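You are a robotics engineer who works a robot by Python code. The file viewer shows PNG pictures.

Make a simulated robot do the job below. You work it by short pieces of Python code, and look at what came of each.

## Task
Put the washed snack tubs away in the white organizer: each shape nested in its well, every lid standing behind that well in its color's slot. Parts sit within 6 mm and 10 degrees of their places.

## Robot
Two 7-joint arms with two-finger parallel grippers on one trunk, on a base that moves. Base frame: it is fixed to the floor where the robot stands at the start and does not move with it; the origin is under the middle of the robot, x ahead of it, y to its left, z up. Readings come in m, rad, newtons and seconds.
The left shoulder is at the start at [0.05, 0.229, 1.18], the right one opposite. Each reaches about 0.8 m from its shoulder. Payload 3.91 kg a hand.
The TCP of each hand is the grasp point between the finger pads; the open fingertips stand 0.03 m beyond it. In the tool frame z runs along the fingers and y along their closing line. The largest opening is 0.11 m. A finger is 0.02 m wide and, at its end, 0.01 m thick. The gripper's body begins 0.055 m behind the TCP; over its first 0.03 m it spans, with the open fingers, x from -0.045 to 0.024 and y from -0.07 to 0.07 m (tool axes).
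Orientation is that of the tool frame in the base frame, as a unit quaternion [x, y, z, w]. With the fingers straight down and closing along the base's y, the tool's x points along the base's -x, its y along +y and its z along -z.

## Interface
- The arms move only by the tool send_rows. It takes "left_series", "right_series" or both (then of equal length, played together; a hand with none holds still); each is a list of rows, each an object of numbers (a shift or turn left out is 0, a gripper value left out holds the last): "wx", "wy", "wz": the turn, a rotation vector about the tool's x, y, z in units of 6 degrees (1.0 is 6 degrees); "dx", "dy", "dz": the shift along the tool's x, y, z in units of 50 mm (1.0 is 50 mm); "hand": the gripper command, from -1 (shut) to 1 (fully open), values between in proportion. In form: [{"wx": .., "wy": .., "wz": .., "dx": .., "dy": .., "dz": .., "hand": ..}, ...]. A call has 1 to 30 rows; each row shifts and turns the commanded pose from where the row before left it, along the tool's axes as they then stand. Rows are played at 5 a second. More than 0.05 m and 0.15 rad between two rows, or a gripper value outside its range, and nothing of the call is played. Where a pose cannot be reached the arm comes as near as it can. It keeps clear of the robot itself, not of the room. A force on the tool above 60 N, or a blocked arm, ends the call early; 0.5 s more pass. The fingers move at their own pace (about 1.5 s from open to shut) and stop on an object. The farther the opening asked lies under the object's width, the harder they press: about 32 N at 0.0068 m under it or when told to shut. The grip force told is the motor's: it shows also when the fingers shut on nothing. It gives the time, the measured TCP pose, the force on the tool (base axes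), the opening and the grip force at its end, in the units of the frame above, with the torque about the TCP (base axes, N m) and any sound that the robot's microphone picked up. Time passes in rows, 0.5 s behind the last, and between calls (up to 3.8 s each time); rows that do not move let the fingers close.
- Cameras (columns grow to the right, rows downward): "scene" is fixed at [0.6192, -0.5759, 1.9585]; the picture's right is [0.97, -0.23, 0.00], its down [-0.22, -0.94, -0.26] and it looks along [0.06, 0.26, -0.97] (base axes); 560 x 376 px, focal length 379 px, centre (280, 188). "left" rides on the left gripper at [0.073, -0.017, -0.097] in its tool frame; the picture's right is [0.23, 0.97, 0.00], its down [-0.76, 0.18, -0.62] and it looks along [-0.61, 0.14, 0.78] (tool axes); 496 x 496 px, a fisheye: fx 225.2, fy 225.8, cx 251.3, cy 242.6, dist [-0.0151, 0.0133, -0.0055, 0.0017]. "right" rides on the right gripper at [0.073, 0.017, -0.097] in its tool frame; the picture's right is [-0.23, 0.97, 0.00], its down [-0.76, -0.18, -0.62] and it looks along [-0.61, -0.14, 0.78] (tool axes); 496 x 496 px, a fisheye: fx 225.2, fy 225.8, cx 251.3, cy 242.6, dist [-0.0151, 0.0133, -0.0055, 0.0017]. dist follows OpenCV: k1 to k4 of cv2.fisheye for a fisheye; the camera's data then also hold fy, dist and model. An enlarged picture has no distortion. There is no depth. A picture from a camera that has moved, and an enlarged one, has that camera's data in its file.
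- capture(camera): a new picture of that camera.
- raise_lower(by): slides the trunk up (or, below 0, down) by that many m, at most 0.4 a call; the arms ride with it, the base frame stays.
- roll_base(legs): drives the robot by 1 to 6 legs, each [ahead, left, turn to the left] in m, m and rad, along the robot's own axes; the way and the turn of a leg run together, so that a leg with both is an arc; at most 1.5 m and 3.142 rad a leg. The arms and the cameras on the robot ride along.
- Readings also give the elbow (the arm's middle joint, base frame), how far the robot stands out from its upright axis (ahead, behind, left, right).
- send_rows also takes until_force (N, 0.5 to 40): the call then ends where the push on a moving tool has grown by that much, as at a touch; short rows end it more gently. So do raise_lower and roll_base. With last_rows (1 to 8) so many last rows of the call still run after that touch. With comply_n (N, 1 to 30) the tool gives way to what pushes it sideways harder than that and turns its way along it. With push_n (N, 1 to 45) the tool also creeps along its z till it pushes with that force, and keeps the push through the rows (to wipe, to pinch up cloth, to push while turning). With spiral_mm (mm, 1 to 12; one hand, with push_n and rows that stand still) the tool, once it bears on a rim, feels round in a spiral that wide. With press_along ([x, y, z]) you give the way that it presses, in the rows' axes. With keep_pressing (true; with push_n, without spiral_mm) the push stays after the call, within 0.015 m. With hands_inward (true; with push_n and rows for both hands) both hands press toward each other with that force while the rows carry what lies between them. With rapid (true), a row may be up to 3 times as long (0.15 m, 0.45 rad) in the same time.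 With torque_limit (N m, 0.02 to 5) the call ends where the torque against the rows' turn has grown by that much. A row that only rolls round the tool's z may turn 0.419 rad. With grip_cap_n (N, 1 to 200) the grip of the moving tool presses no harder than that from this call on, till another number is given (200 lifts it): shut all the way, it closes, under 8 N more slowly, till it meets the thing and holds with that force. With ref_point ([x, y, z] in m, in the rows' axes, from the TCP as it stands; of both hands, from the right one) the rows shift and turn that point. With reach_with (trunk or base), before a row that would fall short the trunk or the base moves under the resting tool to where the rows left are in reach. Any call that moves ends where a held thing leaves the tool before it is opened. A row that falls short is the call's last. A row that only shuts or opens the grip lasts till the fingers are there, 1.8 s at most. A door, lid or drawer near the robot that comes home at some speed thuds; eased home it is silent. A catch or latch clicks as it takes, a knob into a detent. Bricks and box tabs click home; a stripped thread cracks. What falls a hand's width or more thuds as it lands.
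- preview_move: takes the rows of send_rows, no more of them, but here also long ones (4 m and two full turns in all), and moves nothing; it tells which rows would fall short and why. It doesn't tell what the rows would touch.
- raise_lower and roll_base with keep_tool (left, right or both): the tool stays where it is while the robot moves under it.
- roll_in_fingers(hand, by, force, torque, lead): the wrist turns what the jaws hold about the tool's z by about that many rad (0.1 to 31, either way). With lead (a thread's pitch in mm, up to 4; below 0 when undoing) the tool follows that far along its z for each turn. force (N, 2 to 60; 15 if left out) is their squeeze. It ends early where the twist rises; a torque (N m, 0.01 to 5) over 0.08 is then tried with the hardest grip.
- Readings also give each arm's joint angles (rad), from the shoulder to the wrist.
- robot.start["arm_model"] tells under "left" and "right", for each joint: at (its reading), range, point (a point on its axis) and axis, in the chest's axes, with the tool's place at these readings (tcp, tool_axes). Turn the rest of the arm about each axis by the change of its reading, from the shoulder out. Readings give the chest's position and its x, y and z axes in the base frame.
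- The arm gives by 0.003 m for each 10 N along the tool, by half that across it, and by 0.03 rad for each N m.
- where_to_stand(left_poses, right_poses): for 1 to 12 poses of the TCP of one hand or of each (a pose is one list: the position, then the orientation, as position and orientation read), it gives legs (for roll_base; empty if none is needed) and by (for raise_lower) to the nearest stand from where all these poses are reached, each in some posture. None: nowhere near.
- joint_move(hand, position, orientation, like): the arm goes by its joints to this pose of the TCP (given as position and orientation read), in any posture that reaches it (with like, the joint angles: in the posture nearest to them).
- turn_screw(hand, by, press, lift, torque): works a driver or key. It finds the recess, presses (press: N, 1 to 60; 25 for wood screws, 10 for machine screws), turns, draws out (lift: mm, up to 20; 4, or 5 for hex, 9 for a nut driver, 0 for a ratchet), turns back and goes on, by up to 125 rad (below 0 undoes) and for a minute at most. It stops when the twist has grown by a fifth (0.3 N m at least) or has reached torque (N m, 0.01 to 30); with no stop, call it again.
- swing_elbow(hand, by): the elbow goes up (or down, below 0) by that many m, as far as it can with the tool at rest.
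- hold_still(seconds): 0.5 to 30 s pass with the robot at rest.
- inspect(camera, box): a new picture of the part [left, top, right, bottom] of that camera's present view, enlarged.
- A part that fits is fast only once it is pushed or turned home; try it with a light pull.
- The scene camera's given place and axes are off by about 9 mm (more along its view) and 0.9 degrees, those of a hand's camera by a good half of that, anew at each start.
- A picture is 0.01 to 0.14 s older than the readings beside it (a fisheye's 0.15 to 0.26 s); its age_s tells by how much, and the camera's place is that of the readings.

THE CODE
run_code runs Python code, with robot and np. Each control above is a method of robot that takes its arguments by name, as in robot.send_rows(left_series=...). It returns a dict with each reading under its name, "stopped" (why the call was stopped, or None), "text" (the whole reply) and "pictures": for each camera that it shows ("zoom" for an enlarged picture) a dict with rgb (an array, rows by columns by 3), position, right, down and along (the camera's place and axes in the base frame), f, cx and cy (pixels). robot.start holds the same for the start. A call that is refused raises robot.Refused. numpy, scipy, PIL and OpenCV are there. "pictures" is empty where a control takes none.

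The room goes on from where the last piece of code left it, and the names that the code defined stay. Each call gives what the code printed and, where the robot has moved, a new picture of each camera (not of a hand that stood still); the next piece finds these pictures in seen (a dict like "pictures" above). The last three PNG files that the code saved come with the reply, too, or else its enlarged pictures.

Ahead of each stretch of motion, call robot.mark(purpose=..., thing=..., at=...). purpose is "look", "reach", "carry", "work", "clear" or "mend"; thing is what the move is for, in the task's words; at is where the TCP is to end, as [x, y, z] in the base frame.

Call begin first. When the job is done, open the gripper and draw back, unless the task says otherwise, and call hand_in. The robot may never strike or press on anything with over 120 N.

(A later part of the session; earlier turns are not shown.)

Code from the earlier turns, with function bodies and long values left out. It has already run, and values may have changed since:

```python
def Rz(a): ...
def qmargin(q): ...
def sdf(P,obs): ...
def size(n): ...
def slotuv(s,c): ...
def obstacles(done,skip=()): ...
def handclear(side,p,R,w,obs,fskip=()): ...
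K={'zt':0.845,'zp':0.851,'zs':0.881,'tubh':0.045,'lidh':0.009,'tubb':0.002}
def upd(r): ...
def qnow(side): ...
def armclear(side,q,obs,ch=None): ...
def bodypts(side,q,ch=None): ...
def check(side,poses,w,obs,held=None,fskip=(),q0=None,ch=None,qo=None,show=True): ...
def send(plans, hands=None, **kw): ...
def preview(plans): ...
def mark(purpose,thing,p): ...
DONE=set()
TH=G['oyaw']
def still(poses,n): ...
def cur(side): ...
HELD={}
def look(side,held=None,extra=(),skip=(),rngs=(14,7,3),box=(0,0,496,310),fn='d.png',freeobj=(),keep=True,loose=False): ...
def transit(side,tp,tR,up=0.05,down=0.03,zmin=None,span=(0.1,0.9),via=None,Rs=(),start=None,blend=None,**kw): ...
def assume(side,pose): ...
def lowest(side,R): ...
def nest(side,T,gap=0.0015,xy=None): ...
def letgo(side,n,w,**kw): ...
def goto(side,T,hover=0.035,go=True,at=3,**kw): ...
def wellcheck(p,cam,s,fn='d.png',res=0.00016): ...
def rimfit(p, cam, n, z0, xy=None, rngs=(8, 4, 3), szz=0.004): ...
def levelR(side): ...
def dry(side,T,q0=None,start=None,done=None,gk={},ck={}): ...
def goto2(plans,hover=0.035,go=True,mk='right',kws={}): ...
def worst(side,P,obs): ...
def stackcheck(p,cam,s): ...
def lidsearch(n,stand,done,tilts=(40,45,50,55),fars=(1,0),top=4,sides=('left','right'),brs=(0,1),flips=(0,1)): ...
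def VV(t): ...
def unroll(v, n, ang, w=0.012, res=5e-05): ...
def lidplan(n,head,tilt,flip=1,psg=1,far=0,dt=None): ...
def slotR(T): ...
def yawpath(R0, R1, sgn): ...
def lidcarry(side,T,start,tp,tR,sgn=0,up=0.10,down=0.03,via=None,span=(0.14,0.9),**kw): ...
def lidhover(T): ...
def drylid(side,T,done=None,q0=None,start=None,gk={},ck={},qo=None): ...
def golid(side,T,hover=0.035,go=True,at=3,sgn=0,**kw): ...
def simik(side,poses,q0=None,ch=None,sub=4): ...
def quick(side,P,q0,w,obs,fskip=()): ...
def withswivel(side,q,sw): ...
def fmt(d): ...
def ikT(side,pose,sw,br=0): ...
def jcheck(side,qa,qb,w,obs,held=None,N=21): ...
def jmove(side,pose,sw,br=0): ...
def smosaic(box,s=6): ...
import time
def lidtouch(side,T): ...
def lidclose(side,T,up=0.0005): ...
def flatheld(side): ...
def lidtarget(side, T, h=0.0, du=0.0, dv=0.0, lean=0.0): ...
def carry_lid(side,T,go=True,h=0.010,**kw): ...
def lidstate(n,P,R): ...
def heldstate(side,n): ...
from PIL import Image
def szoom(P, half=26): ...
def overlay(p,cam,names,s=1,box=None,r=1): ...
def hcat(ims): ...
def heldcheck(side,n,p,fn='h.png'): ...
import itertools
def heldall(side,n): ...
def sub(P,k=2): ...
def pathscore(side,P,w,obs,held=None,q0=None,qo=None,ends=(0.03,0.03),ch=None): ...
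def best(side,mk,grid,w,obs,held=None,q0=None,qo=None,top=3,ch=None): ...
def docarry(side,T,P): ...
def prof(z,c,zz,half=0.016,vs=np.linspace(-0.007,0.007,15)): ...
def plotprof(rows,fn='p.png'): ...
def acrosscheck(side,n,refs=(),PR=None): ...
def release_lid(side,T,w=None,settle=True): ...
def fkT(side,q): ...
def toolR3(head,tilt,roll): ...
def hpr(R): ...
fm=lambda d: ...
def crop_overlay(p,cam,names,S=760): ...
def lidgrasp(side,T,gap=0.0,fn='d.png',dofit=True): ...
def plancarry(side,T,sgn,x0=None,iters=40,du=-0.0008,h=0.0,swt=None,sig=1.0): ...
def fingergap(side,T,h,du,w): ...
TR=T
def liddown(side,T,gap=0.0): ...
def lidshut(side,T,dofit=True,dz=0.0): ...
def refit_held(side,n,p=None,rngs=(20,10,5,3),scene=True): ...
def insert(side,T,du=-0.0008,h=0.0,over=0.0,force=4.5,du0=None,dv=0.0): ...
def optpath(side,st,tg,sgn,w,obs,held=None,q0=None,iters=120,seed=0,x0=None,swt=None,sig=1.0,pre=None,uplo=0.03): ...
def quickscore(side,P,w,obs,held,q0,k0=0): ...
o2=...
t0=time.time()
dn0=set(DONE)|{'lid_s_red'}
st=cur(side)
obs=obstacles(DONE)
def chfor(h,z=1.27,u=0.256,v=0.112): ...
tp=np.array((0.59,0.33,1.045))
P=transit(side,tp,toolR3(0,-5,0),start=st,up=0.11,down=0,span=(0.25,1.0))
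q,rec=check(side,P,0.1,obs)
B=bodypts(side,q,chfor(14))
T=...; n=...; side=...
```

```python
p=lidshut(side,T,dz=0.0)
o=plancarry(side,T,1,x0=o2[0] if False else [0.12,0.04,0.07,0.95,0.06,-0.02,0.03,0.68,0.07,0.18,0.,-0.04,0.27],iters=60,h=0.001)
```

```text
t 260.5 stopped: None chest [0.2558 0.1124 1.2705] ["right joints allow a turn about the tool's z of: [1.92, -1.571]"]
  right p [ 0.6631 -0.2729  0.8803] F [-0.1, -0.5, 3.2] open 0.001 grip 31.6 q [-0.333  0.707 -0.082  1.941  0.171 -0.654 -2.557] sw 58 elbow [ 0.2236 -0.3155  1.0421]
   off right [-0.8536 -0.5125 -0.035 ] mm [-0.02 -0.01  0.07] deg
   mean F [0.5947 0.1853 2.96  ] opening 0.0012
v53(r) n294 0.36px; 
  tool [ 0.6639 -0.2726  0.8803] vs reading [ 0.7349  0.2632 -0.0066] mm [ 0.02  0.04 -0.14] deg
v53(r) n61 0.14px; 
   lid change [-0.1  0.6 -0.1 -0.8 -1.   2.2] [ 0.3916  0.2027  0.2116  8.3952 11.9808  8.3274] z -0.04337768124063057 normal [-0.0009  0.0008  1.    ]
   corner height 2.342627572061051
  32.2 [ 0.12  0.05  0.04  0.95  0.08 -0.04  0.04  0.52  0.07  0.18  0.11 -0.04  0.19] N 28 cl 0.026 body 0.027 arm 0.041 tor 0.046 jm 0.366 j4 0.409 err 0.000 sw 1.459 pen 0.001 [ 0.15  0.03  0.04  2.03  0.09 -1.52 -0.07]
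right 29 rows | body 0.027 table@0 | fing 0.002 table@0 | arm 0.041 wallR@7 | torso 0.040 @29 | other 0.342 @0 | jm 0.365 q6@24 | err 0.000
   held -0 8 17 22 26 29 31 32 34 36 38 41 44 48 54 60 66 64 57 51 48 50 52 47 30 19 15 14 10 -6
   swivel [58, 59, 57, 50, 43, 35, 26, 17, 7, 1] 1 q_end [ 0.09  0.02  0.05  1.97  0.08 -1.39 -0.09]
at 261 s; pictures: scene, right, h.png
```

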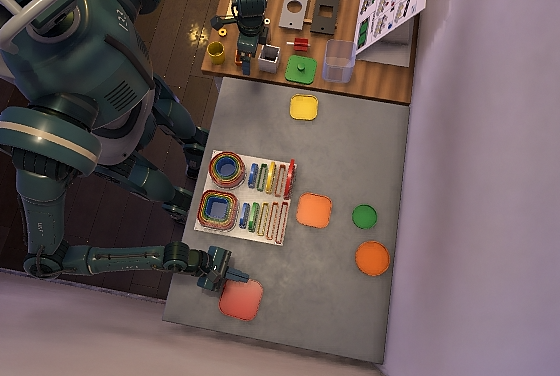

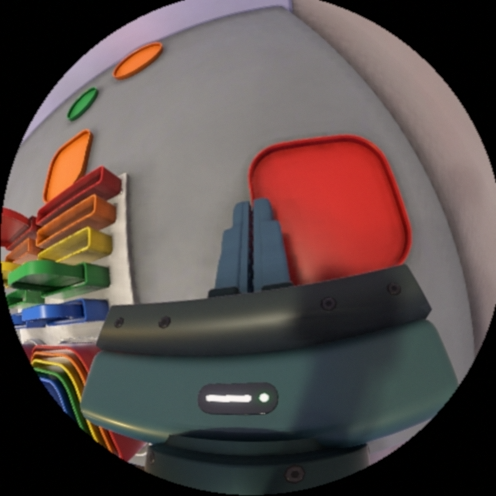

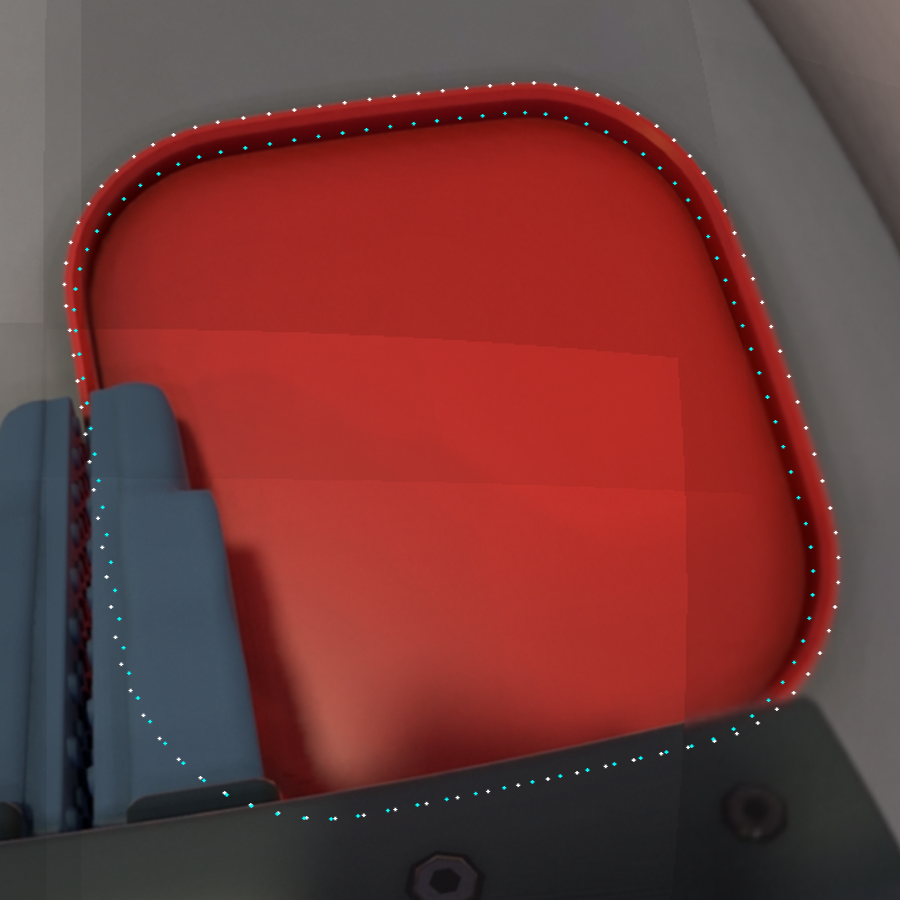

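```python
hp=heldall(side,n); po,Ro=HELD[side]; dist=abs(hp[:,1])[:,None]
hpi=np.vstack([hp+Ro[:,2]*dist*0.02,hp-Ro[:,2]*dist*0.10]); tg=lidtarget(side,T,K['zs']-K['zp']+0.012,du=-0.003); ob=obstacles(DONE,[n])
o=optpath(side,cur(side),tg,1,0.002,ob,held=hpi,x0=[0.12,0.09,0.10,0.86,0.08,-0.04,0.03,0.45,0.07,0.18,0.11,-0.04,0.19],iters=90,seed=1)
check(side,o[2],0.002,ob,held=hp); check(side,o[2],0.002,ob,held=hpi);
```

```text
33.0 [0.12 0.08 0.17 0.86 0.04 0.   0.04 0.26 0.09 0.15 0.11 0.   0.14] N 29 cl 0.024 body 0.027 arm 0.044 tor 0.021 jm 0.205 j4 0.340 err 0.000 sw -10.086 pen 0.001 [ 0.16 -0.14  0.15  2.05 -0.01 -1.53 -0.25]
right 29 rows | body 0.027 table@0 | fing 0.002 table@0 | arm 0.044 wallR@4 | torso 0.021 @29 | other 0.334 @26 | jm 0.205 q6@23 | err 0.000
   held -0 8 25 52 63 64 63 62 60 58 57 56 57 60 63 68 61 49 37 29 32 40 49 52 36 23 17 14 14 12
   swivel [58, 60, 54, 45, 35, 25, 15, 6, -3, -10] -10 q_end [ 0.16 -0.14  0.15  2.05 -0.01 -1.53 -0.25]
right 29 rows | body 0.027 table@0 | fing 0.002 table@0 | arm 0.044 wallR@4 | torso 0.021 @29 | other 0.334 @26 | jm 0.205 q6@23 | err 0.000
   held -11 -2 15 41 53 54 53 52 50 49 49 50 52 55 59 64 51 40 30 29 31 39 48 46 32 22 17 14 14 12
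   swivel [58, 60, 54, 45, 35, 25, 15, 6, -3, -10] -10 q_end [ 0.16 -0.14  0.15  2.05 -0.01 -1.53 -0.25]
at 261 s; pictures: none, as the robot has not moved
```

```python
r=docarry(side,T,o[2])
if r is not None and not r['stopped']:
    p=T['view']; refit_held(side,n,p); heldcheck(side,n,p); z=acrosscheck(side,n,refs=('s_orange',))
```

```text
preview: every row is in reach
t 263.0 stopped: stopped in row 5 (right hand): the arm was blocked (forearm on something outside); the commanded pose is now the measured one chest [0.2549 0.1124 1.2701] ["right joints allow a turn about the tool's z of: [2.967, -1.396]", 'the right forearm leant on something, up to 22 N', 'stops so far: 1', 'stopped in row 5 (right hand): the arm was blocked (forearm on something outside); the commanded pose is now the measured one']
  right p [ 0.6614 -0.2706  0.9208] F [0.4, -1.1, -0.7] open 0.0012 grip 31.8 q [-0.25   1.103 -0.326  2.061  0.052 -0.709 -2.026] sw 83 elbow [ 0.2588 -0.3919  1.1251]
   off right [ -66.651  -115.3834  -54.3952] mm [-124.14    6.05  124.4 ] deg
at 263 s; pictures: scene, right
```

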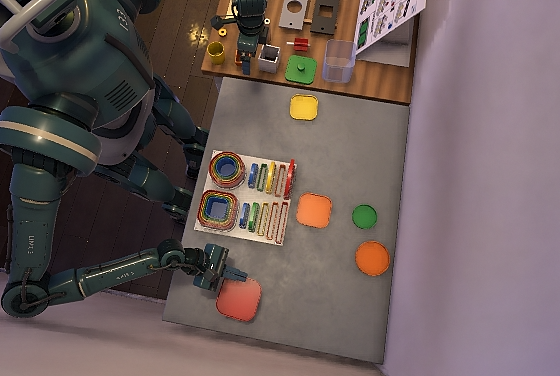

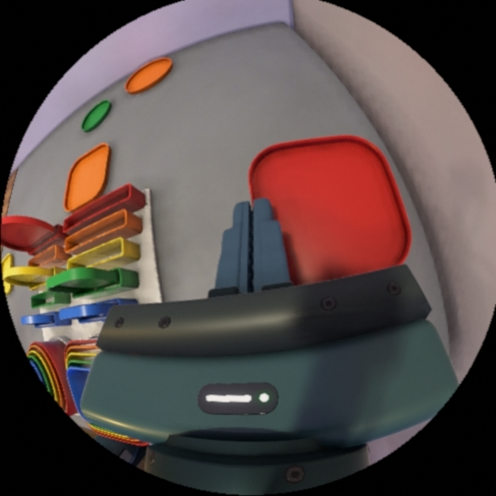

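```python
MISHAP=['right forearm/elbow leant on the right wall, 22 N, at t=263 while lifting the red square lid']
p=look(side,held=n,keep=False,fn='d.png')
qa=qnow(side); HELD[side]=T['H0']
def jprofile(side,qa,qb,w,ob,held=None,N=21):
    A=[];Hh=[];F=[];B=[];To=[]
    for f in np.linspace(0,1,N):
        q=qa+(qb-qa)*f; p_,R_=fkT(side,q); a=armclear(side,q,ob); h=handclear(side,p_,R_,w,ob); A.append(a[0]); To.append(a[2]); B.append(h[0]); F.append(h[2])
        if held is not None: Hh.append(sdf(held@R_.T+p_,ob).min())
    pr=lambda x:' '.join('%.0f'%(1000*y) for y in x)
    print('    arm ',pr(A)); print('    held',pr(Hh)); print('    body %.3f fing %.3f torso %.3f'%(min(B),min(F),min(To)))
for hh in (0.05,0.09):
    tg=lidtarget(side,T,K['zs']-K['zp']+hh,du=-0.003)
    for sw in (15,30):
        qb=ikT(side,tg,sw); print(hh,sw,qb.round(2),qmargin(qb).min().round(2)); jprofile(side,qa,qb,0.002,ob,hpi)
```

```text
v53(r) n334 0.46px; 
  tool [ 0.6629 -0.2718  0.9216] vs reading [ 1.4872 -1.2021  0.8122] mm [-0.02  0.06 -0.06] deg
v53(r) n59 0.07px; 
  held: change [ 0.2089  0.0295 -0.5067] mm [-0.01  0.23 -0.27] deg; sd [ 0.4  0.2  0.2  8.6 12.4  8.4] 
  at [ 0.6799 -0.3274  0.8919] normal [ 0.0069 -0.0038  1.    ] xaxis [ 0.9944 -0.1055 -0.0072]
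0.05 15 [ 0.23  0.24 -0.08  2.1   0.22 -1.63  0.14] 0.38
    arm  -8 -1 6 13 20 29 37 46 55 65 75 85 96 106 117 129 127 118 111 104 98
    held 30 22 15 8 1 -4 -9 -13 -15 -16 -14 -11 -6 -1 -2 -8 -4 8 22 26 14
    body 0.047 fing 0.043 torso 0.085
0.05 30 [ 0.26  0.46 -0.23  2.1   0.35 -1.56  0.36] 0.42
    arm  -8 -3 2 7 13 18 24 30 36 43 50 57 64 71 79 86 94 102 110 118 117
    held 30 21 12 4 -4 -10 -16 -20 -20 -21 -19 -16 -10 -5 -5 -8 -5 8 22 24 14
    body 0.047 fing 0.043 torso 0.120
0.09 15 [ 0.32  0.24 -0.08  2.14  0.25 -1.76  0.16] 0.25
    arm  -8 -1 5 12 20 28 36 45 54 63 73 83 93 104 115 126 117 109 102 96 90
    held 30 24 19 14 9 5 2 0 0 2 5 11 12 7 7 15 28 43 42 32 28
    body 0.056 fing 0.043 torso 0.094
0.09 30 [ 0.36  0.47 -0.22  2.14  0.4  -1.68  0.38] 0.32
    arm  -8 -3 2 7 12 17 23 29 35 41 48 55 61 68 76 83 91 98 106 114 114
    held 30 23 16 9 4 -1 -5 -6 -6 -4 -0 6 5 3 5 13 27 42 39 30 28
    body 0.056 fing 0.043 torso 0.128
at 263 s; pictures: d.png
```

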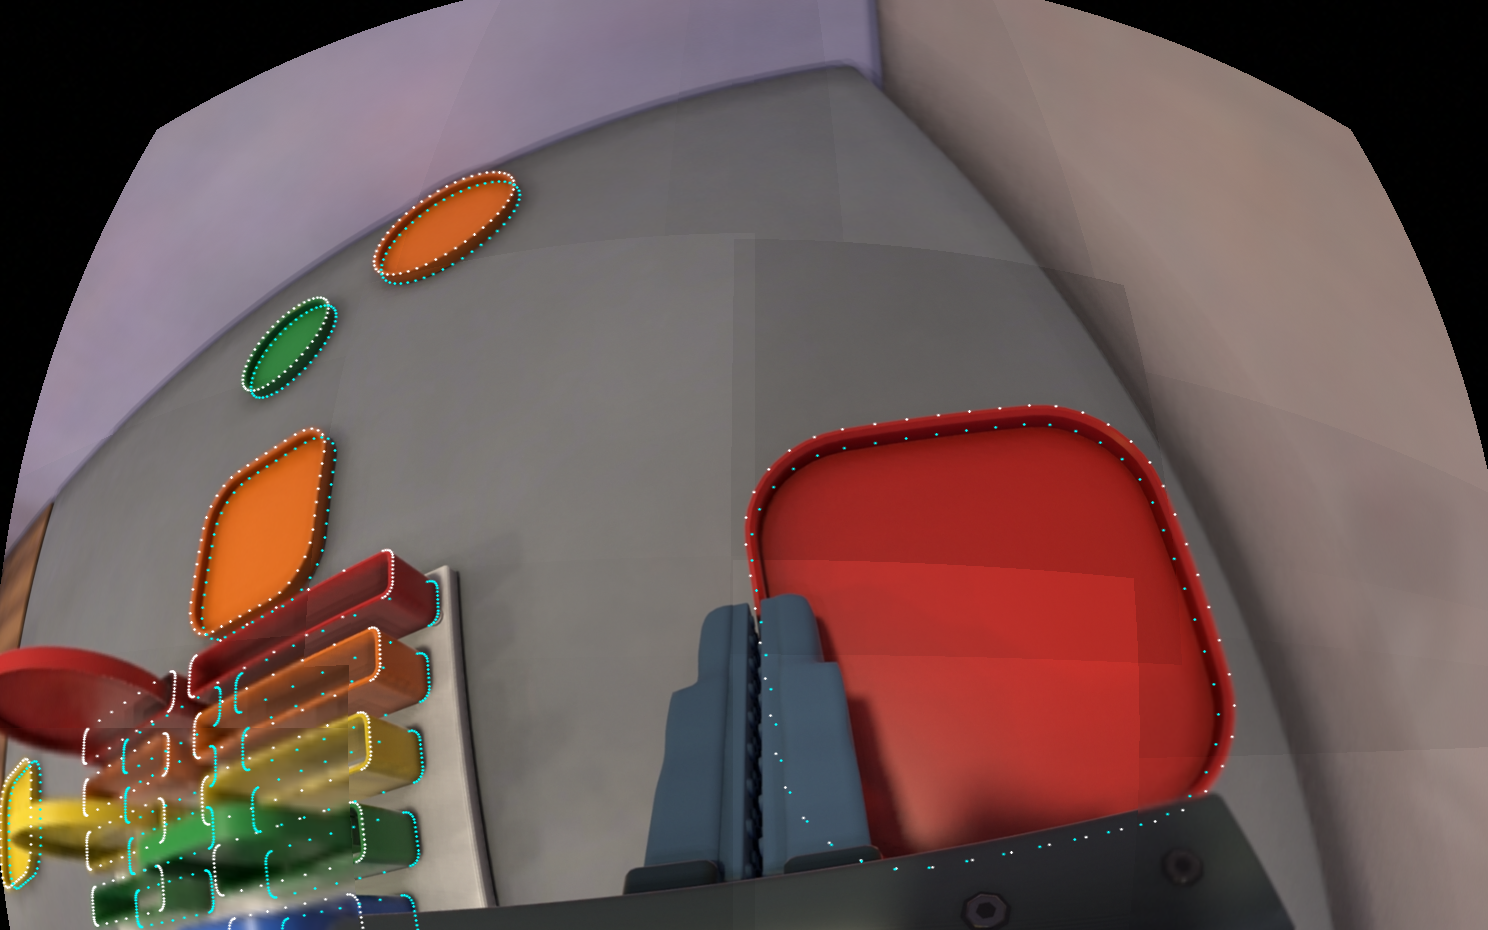

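```python
print(hpr(cur(side)[1])); out=[]
def jstats(side,qa,qb,w,ob,held,N=13):
    A=[];Hh=[];B=[];To=[]
    for f in np.linspace(0,1,N):
        q=qa+(qb-qa)*f; p_,R_=fkT(side,q); a=armclear(side,q,ob); A.append(a[0]); To.append(a[2]); h=handclear(side,p_,R_,w,ob); B.append(min(h[0],h[2]))
        if held is not None: Hh.append(sdf(held@R_.T+p_,ob).min())
    return np.array(A),np.array(Hh),np.array(B),np.array(To)
for pos in itertools.product((0.73,0.77),(-0.24,-0.20),(1.03,1.06)):
    for hp_ in ((-3,48,-110),(-3,45,-80),(0,42,-50)):
        for sw in (25,35):
            pose=(np.array(pos),toolR3(*hp_)); qb=ikT(side,pose,sw); A,Hh,B,To=jstats(side,qa,qb,0.002,ob,hpi)
            out.append((round(min(Hh.min(),0.03)+min(A[3],0.03)+0.05*min(qmargin(qb).min(),0.45),4),pos,hp_,sw,round(Hh.min(),3),A[[1,3,6,12]].round(3),qb.round(2)))
out.sort(key=lambda x:-x[0])
for x in out[:8]: print(x)
```

```text
[ -6.0448  51.7203 179.8649]
(np.float64(0.0725), (0.77, -0.2, 1.03), (-3, 48, -110), 25, np.float64(0.03), array([0.001, 0.02 , 0.055, 0.111]), array([ 0.26,  0.4 , -0.09,  2.  ,  0.29, -1.37, -1.67]))
(np.float64(0.0717), (0.77, -0.2, 1.06), (-3, 48, -110), 25, np.float64(0.03), array([0.001, 0.019, 0.053, 0.109]), array([ 0.33,  0.42, -0.09,  2.03,  0.32, -1.46, -1.66]))
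(np.float64(0.0715), (0.77, -0.2, 1.06), (-3, 45, -80), 25, np.float64(0.03), array([0.001, 0.019, 0.052, 0.109]), array([ 0.36,  0.42, -0.1 ,  2.01,  0.34, -1.52, -1.14]))
(np.float64(0.0708), (0.77, -0.24, 1.03), (-3, 48, -110), 25, np.float64(0.03), array([0.   , 0.019, 0.051, 0.116]), array([ 0.25,  0.43,  0.01,  1.96,  0.38, -1.34, -1.77]))
(np.float64(0.0698), (0.77, -0.24, 1.06), (-3, 48, -110), 25, np.float64(0.03), array([0.   , 0.018, 0.048, 0.115]), array([ 0.31,  0.45,  0.01,  1.99,  0.4 , -1.43, -1.75]))
(np.float64(0.0697), (0.73, -0.24, 1.03), (-3, 45, -80), 25, np.float64(0.03), array([0.   , 0.019, 0.051, 0.127]), array([ 0.16,  0.43,  0.08,  2.09,  0.4 , -1.45, -1.25]))
(np.float64(0.0695), (0.77, -0.24, 1.06), (-3, 45, -80), 25, np.float64(0.03), array([0.   , 0.017, 0.048, 0.115]), array([ 0.34,  0.46,  0.  ,  1.97,  0.42, -1.49, -1.23]))
(np.float64(0.0693), (0.73, -0.24, 1.03), (-3, 48, -110), 25, np.float64(0.03), array([0.001, 0.019, 0.052, 0.132]), array([ 0.12,  0.43,  0.09,  2.1 ,  0.39, -1.38, -1.78]))
at 263 s; pictures: none, as the robot has not moved
```

```python
for pos,hp_,sw in (((0.77,-0.20,1.05),(-3,45,-80),28),((0.77,-0.19,1.07),(0,42,-50),30),((0.77,-0.19,1.06),(0,44,-65),30)):
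    pose=(np.array(pos),toolR3(*hp_)); qb=ikT(side,pose,sw); print(pos,hp_,sw,qb.round(2)); jprofile(side,qa,qb,0.002,ob,hpi)
    for hh in (0.03,):
        tg=lidtarget(side,T,K['zs']-K['zp']+hh,du=-0.002); qc=ikT(side,tg,25); print('  ->',hh,qc.round(2)); jprofile(side,qb,qc,0.002,ob,hpi)
    tg=lidtarget(side,T,K['zs']-K['zp']+0.012,du=-0.002)
    P=transit(side,*tg,start=pose,up=0,down=0.06,span=(0,0.65),w=0.14); check(side,P,0.002,ob,held=hpi,q0=qb)
```

```text
(0.77, -0.2, 1.05) (-3, 45, -80) 28 [ 0.35  0.46 -0.13  2.    0.35 -1.48 -1.1 ]
    arm  -8 -3 2 7 12 18 23 29 36 42 48 55 62 69 77 84 92 100 108 116 114
    held 30 29 29 29 29 28 27 27 27 27 27 28 30 32 35 39 44 48 44 43 46
    body 0.056 fing 0.043 torso 0.126
  -> 0.03 [ 0.21  0.38 -0.18  2.07  0.29 -1.52  0.28]
    arm  114 113 113 113 112 112 112 111 111 111 111 111 111 111 111 111 111 111 112 112 112
    held 46 40 36 31 30 28 27 27 26 26 25 25 25 26 26 24 22 20 18 16 14
    body 0.087 fing 0.066 torso 0.105
right 15 rows | body 0.070 tub_s_blue@15 | fing 0.055 lid_s_green@15 | arm 0.076 tub_s_red@10 | torso 0.030 @15 | other 0.341 @15 | jm 0.324 q2@15 | err 0.000
   held 46 43 40 37 37 39 41 43 40 33 27 23 19 15 14 12
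   swivel [27, 23, 14, 4, -4, -5] -5 q_end [ 0.16 -0.08  0.11  2.04  0.03 -1.53 -0.18]
(0.77, -0.19, 1.07) (0, 42, -50) 30 [ 0.44  0.49 -0.17  2.    0.44 -1.58 -0.57]
    arm  -8 -3 1 6 11 16 21 27 32 38 44 51 57 64 70 77 84 92 99 106 114
    held 30 28 26 24 22 20 19 18 18 18 20 23 27 32 39 42 42 41 44 55 66
    body 0.056 fing 0.043 torso 0.136
  -> 0.03 [ 0.21  0.38 -0.18  2.07  0.29 -1.52  0.28]
    arm  114 116 117 116 115 114 113 113 112 111 111 111 110 110 110 110 110 111 111 112 112
    held 66 64 63 61 58 54 50 46 42 39 36 32 30 27 25 22 20 19 17 16 14
    body 0.088 fing 0.066 torso 0.105
right 11 rows | body 0.070 tub_s_blue@11 | fing 0.055 lid_s_green@11 | arm 0.092 table@8 | torso 0.068 @11 | other 0.342 @0 | jm 0.345 q6@7 | err 0.000
   held 66 63 61 57 48 39 30 23 18 15 14 12
   swivel [29, 26, 17, 10] 10 q_end [ 0.15  0.16 -0.04  2.04  0.16 -1.51  0.06]
(0.77, -0.19, 1.06) (0, 44, -65) 30 [ 0.39  0.49 -0.16  2.01  0.42 -1.51 -0.84]
    arm  -8 -3 1 6 11 16 22 27 33 39 45 51 58 65 71 78 85 93 100 108 116
    held 30 28 27 26 24 23 22 21 21 21 22 24 26 30 35 41 40 38 42 43 51
    body 0.056 fing 0.043 torso 0.133
  -> 0.03 [ 0.21  0.38 -0.18  2.07  0.29 -1.52  0.28]
    arm  116 117 116 115 115 114 113 113 112 112 112 111 111 111 111 111 111 111 112 112 112
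    held 51 49 47 45 44 42 40 39 38 37 36 32 29 27 25 22 20 18 17 16 14
    body 0.088 fing 0.066 torso 0.105
right 13 rows | body 0.070 tub_s_blue@13 | fing 0.055 lid_s_green@13 | arm 0.084 tub_s_red@9 | torso 0.051 @13 | other 0.342 @0 | jm 0.344 q6@9 | err 0.000
   held 51 51 49 47 47 48 40 33 27 22 18 15 14 12
   swivel [29, 26, 17, 7, 3] 3 q_end [ 0.15  0.06  0.02  2.04  0.1  -1.52 -0.04]
at 263 s; pictures: none, as the robot has not moved
```

```python
pose=(np.array((0.77,-0.19,1.06)),toolR3(0,44,-65))
mark('mend','red square lid (elbow off the wall)',pose[0])
r=jmove(side,pose,30); print(r['text'])
```

```text
t 265.9 stopped: None chest [0.2567 0.1118 1.2705] ['the right forearm leant on something, up to 6 N', 'stops so far: 1']
  right p [ 0.7708 -0.1908  1.0603] F [0.0, 0.7, -0.4] open 0.0012 grip 31.7 q [ 0.524  0.815 -0.478  2.012  0.592 -1.344 -0.532] sw 54 elbow [ 0.4047 -0.3449  1.0896]
   off [ 0.8021 -0.7855  0.3   ] [-0.02  0.23  0.28]
time_s: 265.9
left_position: [0.6682, 0.0751, 1.0447]
left_orientation: [0.199, 0.979, 0.01, -0.043]
left_wrist_force: [-0.5, -0.6, -0.3]
left_moment: [0.02, 0.03, 0.02]
left_opening: 0.0997
left_gripper_force: 0.0
left_joint angles: [1.892, 1.089, -2.075, 2.295, -1.52, 1.342, -1.934]
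left_elbow: [0.682, 0.357, 1.3091]
right_position: [0.6364, -0.4749, 1.0603]
right_orientation: [-0.336, 0.865, -0.258, 0.269]
right_wrist_force: [0.0, 0.7, -0.4]
right_moment: [0.0, 0.03, 0.04]
right_opening: 0.0012
right_gripper_force: 31.7
right_joint angles: [0.524, 0.815, -0.478, 2.012, 0.592, -1.344, -0.532]
right_elbow: [0.2392, -0.4749, 1.0896]
the right forearm leant on something, up to 6 N
trunk travel left (down, up): [-0.49, 0.013]
robot x, y, heading: [0.2799, 0.0043, -0.452]
stands out: [0.561, 0.295, 0.562, 0.523]
chest position: [0.28, 0.0034, 1.2705]
chest axes: [[0.8977, -0.4407, 0.0], [0.4407, 0.8977, 0.0002], [-0.0001, -0.0001, 1.0]]
stops so far: 1
at 266 s; pictures: scene, right
```

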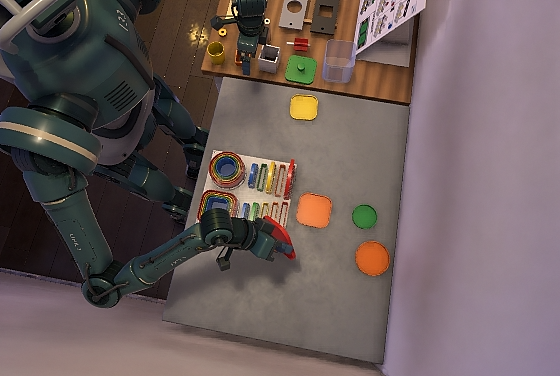

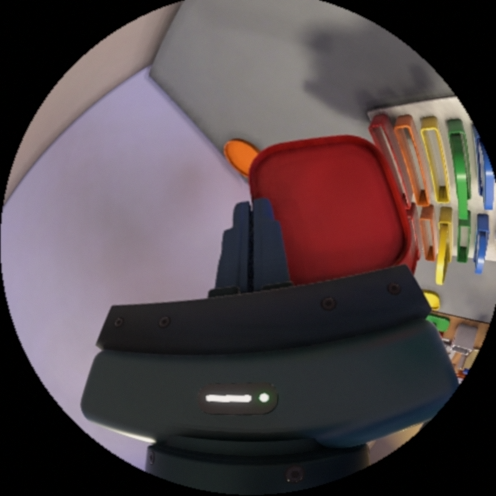

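```python
MISHAP.append('6 N residual as the elbow left the wall')
tg=lidtarget(side,T,K['zs']-K['zp']+0.012,du=-0.002)
P=transit(side,*tg,up=0,down=0.06,span=(0,0.65),w=0.14); q,rec=check(side,P,0.002,ob,held=hpi)
print([round(r_[1][0],3) for r_ in rec],[round(r_[4],2) for r_ in rec])
if min(r_[1][0] for r_ in rec)>0.034 and min(r_[4] for r_ in rec)>0.3:
    r=docarry(side,T,P)
    if r is not None and not r['stopped']:
        p=T['view']; refit_held(side,n,p); heldcheck(side,n,p); z=acrosscheck(side,n,refs=('s_orange',))
```

```text
right 13 rows | body 0.070 tub_s_blue@13 | fing 0.055 lid_s_green@13 | arm 0.038 wallR@0 | torso 0.119 @13 | other 0.342 @0 | jm 0.422 q4@9 | err 0.000
   held 52 51 49 47 47 48 40 33 27 22 18 15 14 12
   swivel [53, 50, 43, 35, 32] 32 q_end [ 0.2   0.48 -0.27  2.05  0.32 -1.43  0.39]
[np.float64(0.038), np.float64(0.039), np.float64(0.042), np.float64(0.047), np.float64(0.054), np.float64(0.063), np.float64(0.072), np.float64(0.082), np.float64(0.093), np.float64(0.104), np.float64(0.115), np.float64(0.12), np.float64(0.121), np.float64(0.122)] [np.float64(0.5), np.float64(0.5), np.float64(0.48), np.float64(0.47), np.float64(0.45), np.float64(0.44), np.float64(0.43), np.float64(0.43), np.float64(0.42), np.float64(0.42), np.float64(0.42), np.float64(0.43), np.float64(0.46), np.float64(0.47)]
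  preview: every row is in reach
t 269.3 stopped: None chest [0.2569 0.1119 1.2705] ["right joints allow a turn about the tool's z of: [1.396, -4.887]", 'stops so far: 1']
  right p [ 0.729  -0.1544  0.974 ] F [0.7, -0.2, -0.6] open 0.0012 grip 32.3 q [ 0.195  0.478 -0.276  2.047  0.311 -1.431  0.394] sw 32 elbow [ 0.3577 -0.2632  1.003 ]
   off right [-0.0521  0.85   -1.1952] mm [-0.07 -0.23 -0.19] deg
v53(r) n106 0.24px; 
  tool [ 0.7285 -0.1539  0.9747] vs reading [-0.5399  0.4091  0.7411] mm [-0.02 -0.01 -0.1 ] deg
lid_s_red: centre du -2.2 dv 1.1 dz 39.1 mm | lean -0.2 yaw -0.3 deg | foot du -2.0 | roll -0.1
v53(r) n51 0.59px; 
hand only [0.2 0.2 0.3 7.8 9.4 8.6]
lid_s_red: centre du -0.8 dv 0.5 dz 35.3 mm | lean -3.7 yaw 1.9 deg | foot du 2.8 | roll 1.3
v53(r) n54 0.54px; z(s) n20 1.11px; 
both [0.2 0.2 0.2 5.4 4.7 6.8]
lid_s_red: centre du -0.8 dv 0.2 dz 35.0 mm | lean -4.3 yaw 2.4 deg | foot du 3.4 | roll 1.8
lid_s_red: centre du -0.8 dv 0.2 dz 35.0 mm | lean -4.3 yaw 2.4 deg | foot du 3.4 | roll 1.8
lid_s_red: centre du -0.8 dv 0.2 dz 35.0 mm | lean -4.3 yaw 2.4 deg | foot du 3.4 | roll 1.8
at 269 s; pictures: scene, right, h.png, p.png
```

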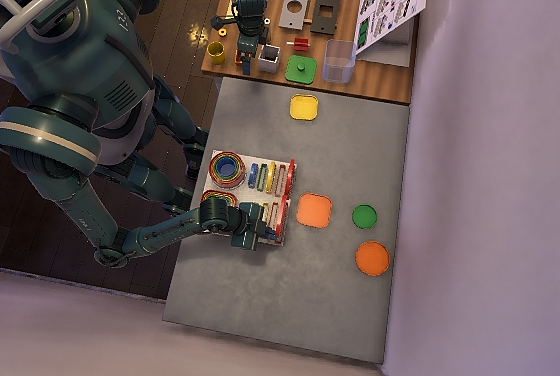

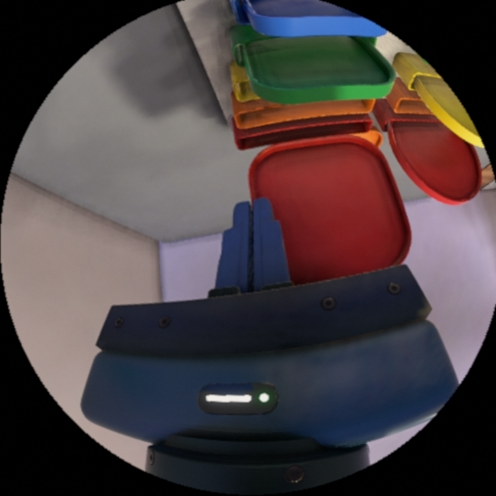

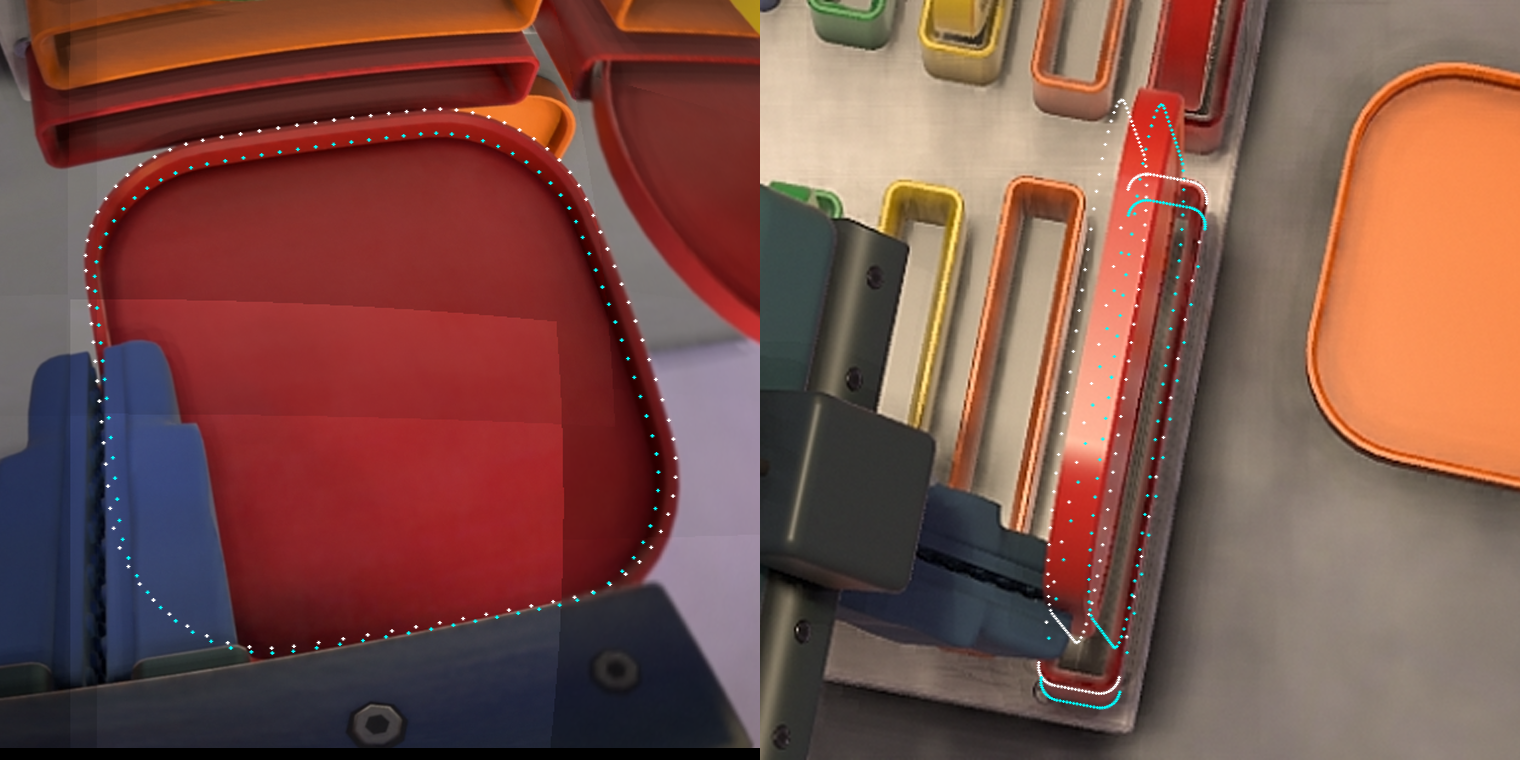

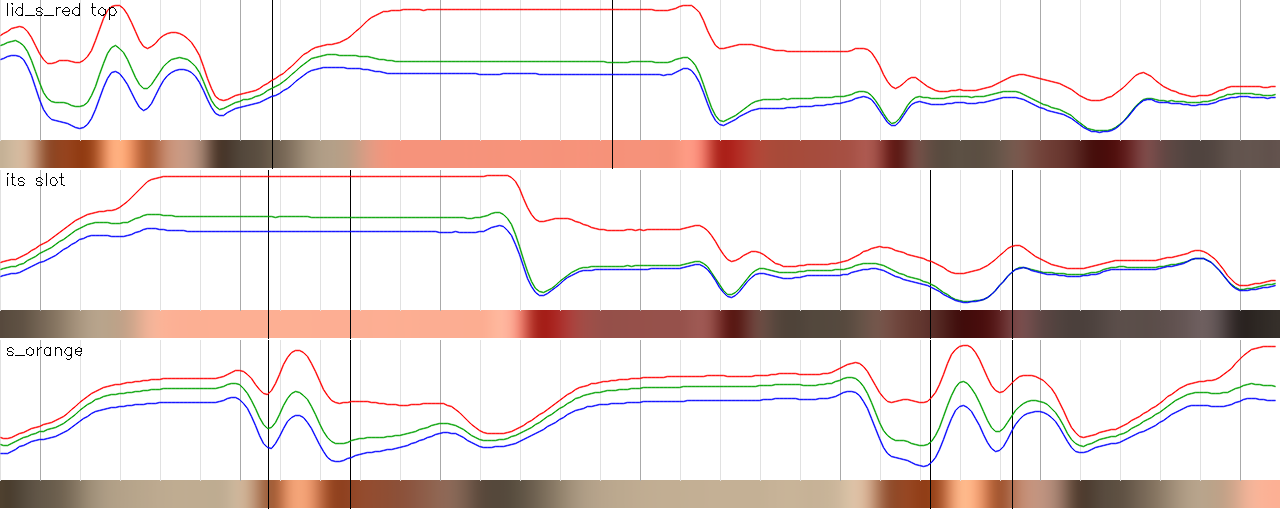

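```python
HELD[side]=T['H0']; refit_held(side,n,p,rngs=(3,2),scene=False); Hn=HELD[side]
HELD[side]=T['H0']; heldcheck(side,n,p); z=acrosscheck(side,n,refs=('s_orange',))
c=slotuv('s','red'); top=K['zp']+0.0391+2*size(n)[0]
z=szoom(np.r_[c,0.93],30)
plotprof([('v %+.0f'%(dv*1000),*prof(z,c+[0,dv],top,vs=np.linspace(-0.003,0.003,7)),(-2.4-4.25,-2.4+4.25)) for dv in (-0.022,0,0.022)],'q.png')
```

```text
v53(r) n43 0.06px; 
hand only [ 0.4  0.2  0.2  9.2 14.  10.9]
lid_s_red: centre du -1.7 dv 1.1 dz 38.8 mm | lean -0.2 yaw -0.3 deg | foot du -1.6 | roll -0.1
lid_s_red: centre du -2.2 dv 1.1 dz 39.1 mm | lean -0.2 yaw -0.3 deg | foot du -2.0 | roll -0.1
lid_s_red: centre du -2.2 dv 1.1 dz 39.1 mm | lean -0.2 yaw -0.3 deg | foot du -2.0 | roll -0.1
at 269 s; pictures: h.png, p.png, q.png
```

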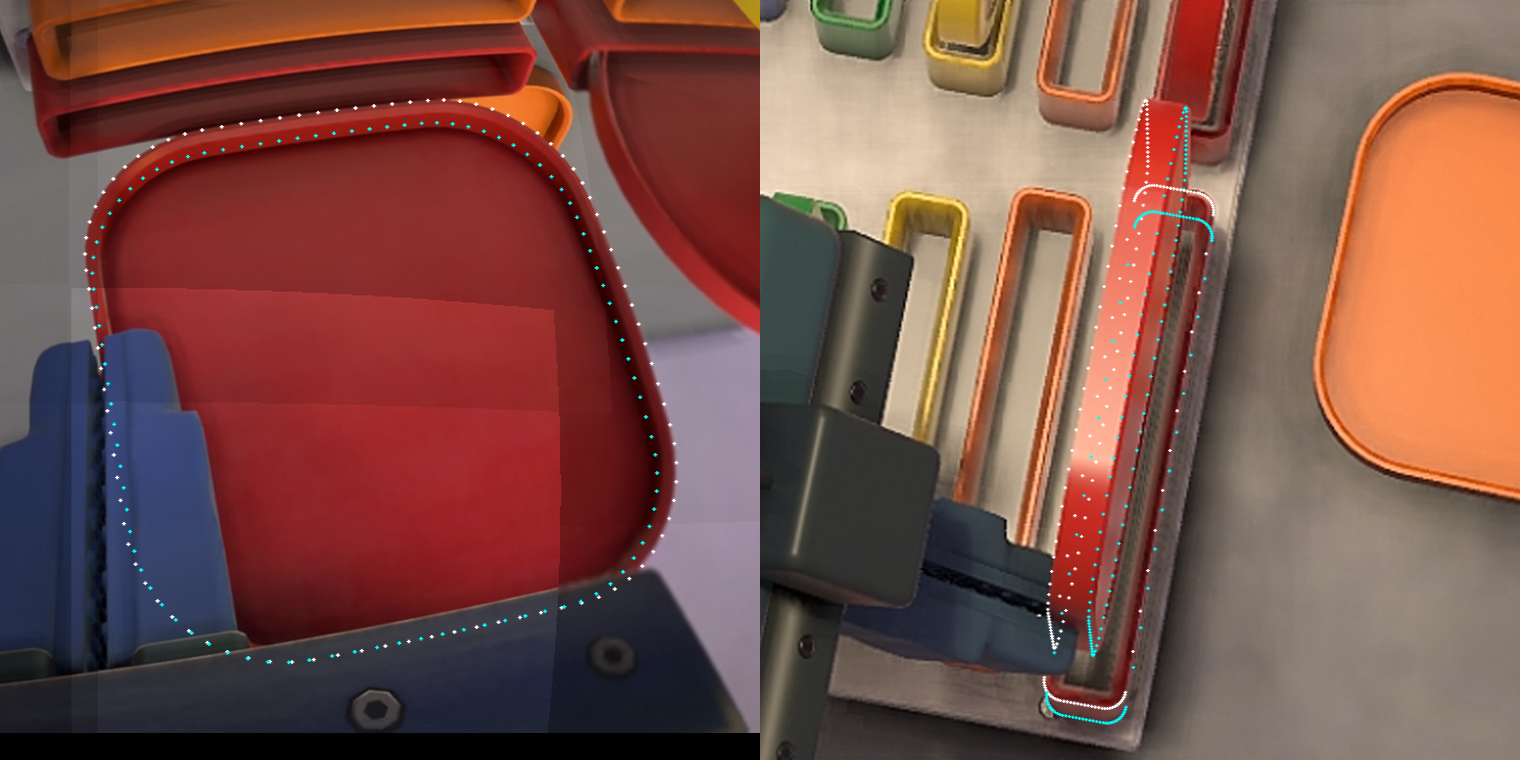

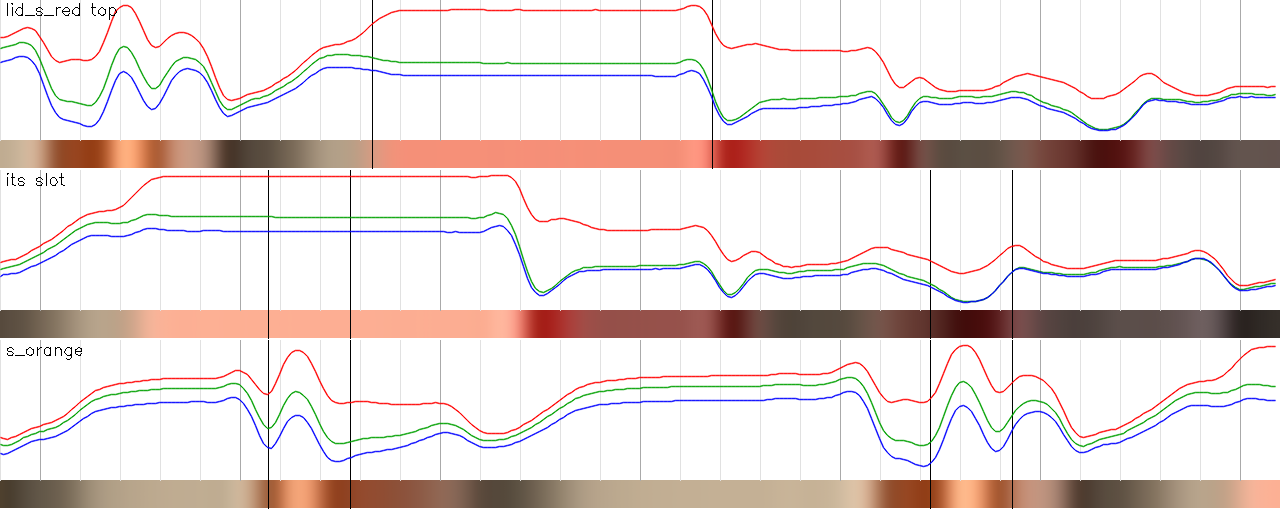

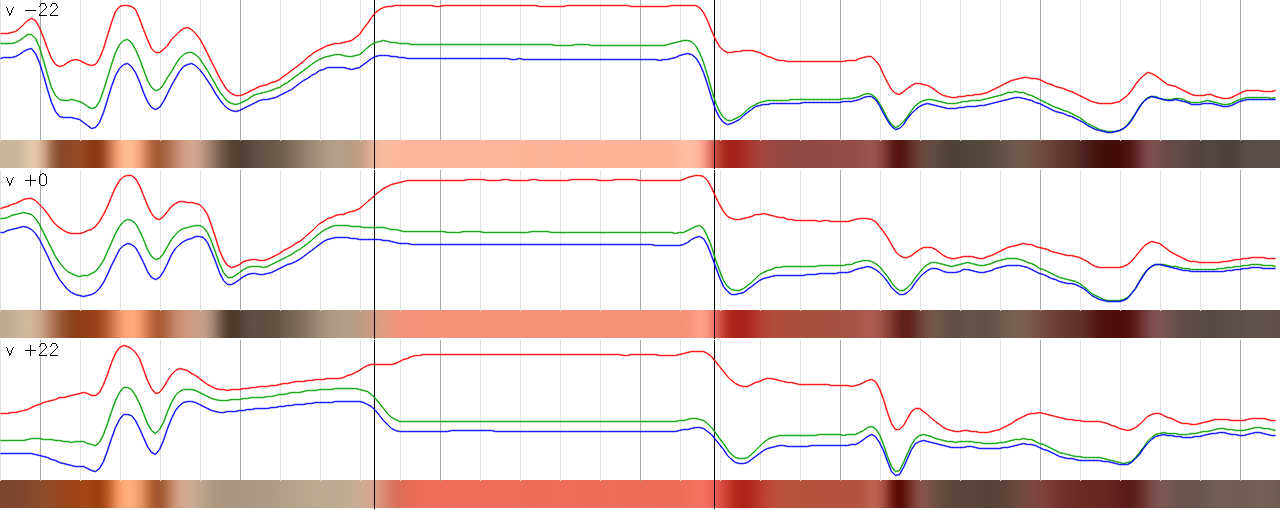

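```python
r=insert(side,T,du=-0.0007,h=0.0008,force=4.0); print(Rz(-TH)@r[side+'_wrist_force'],Rz(-TH)@r[side+'_moment'])
pt,Rt=cur(side); po,Ro=HELD[side]
if not r['stopped'] or lidstate(n,pt+Rt@po,Rt@Ro)[0][2]-size(n)[0]<0.004:
    PR=release_lid(side,T,0.018)
    pt,Rt=cur(side); r=upd(robot.hold_still(seconds=0.5)); assume(side,(pt,Rt))
    z=acrosscheck(side,n,refs=('s_orange',),PR=PR)
    z=szoom(np.r_[slotuv('s','red'),0.91],30); Image.fromarray(overlay(z,'scene',[n+'_p'],s=2)).save('h.png')
```

```text
t 271.8 stopped: None chest [0.2569 0.1118 1.2705] ["right joints allow a turn about the tool's z of: [1.396, -4.887]", 'stops so far: 1']
  right p [ 0.7297 -0.1537  0.9374] F [-0.6, 0.2, 0.0] open 0.0012 grip 32.0 q [ 0.147  0.464 -0.295  1.969  0.272 -1.312  0.387] sw 32 elbow [ 0.3463 -0.2588  0.9962]
   off right [-0.639   1.4771  0.9045] mm [-0.07 -0.23 -0.19] deg
lid_s_red: centre du -1.9 dv 1.9 dz 2.4 mm | lean -0.0 yaw -0.0 deg | foot du -1.9 | roll 0.0
[-0.6306 -0.0485  0.    ] [-0.0116  0.0276 -0.02  ]
t 272.6 stopped: None chest [0.2569 0.1119 1.2705] ["right joints allow a turn about the tool's z of: [1.396, -4.887]", 'stops so far: 1']
  right p [ 0.7319 -0.1537  0.9369] F [-0.8, -0.1, -0.1] open 0.0182 grip 0.1 q [ 0.147  0.469 -0.29   1.967  0.283 -1.307  0.38 ] sw 33 elbow [ 0.347  -0.2573  0.9951]
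lid_s_red: centre du -1.9 dv 1.9 dz -0.0 mm | lean -0.0 yaw -0.0 deg | foot du -1.9 | roll 0.0
at 273 s; pictures: scene, right, p.png, h.png
```

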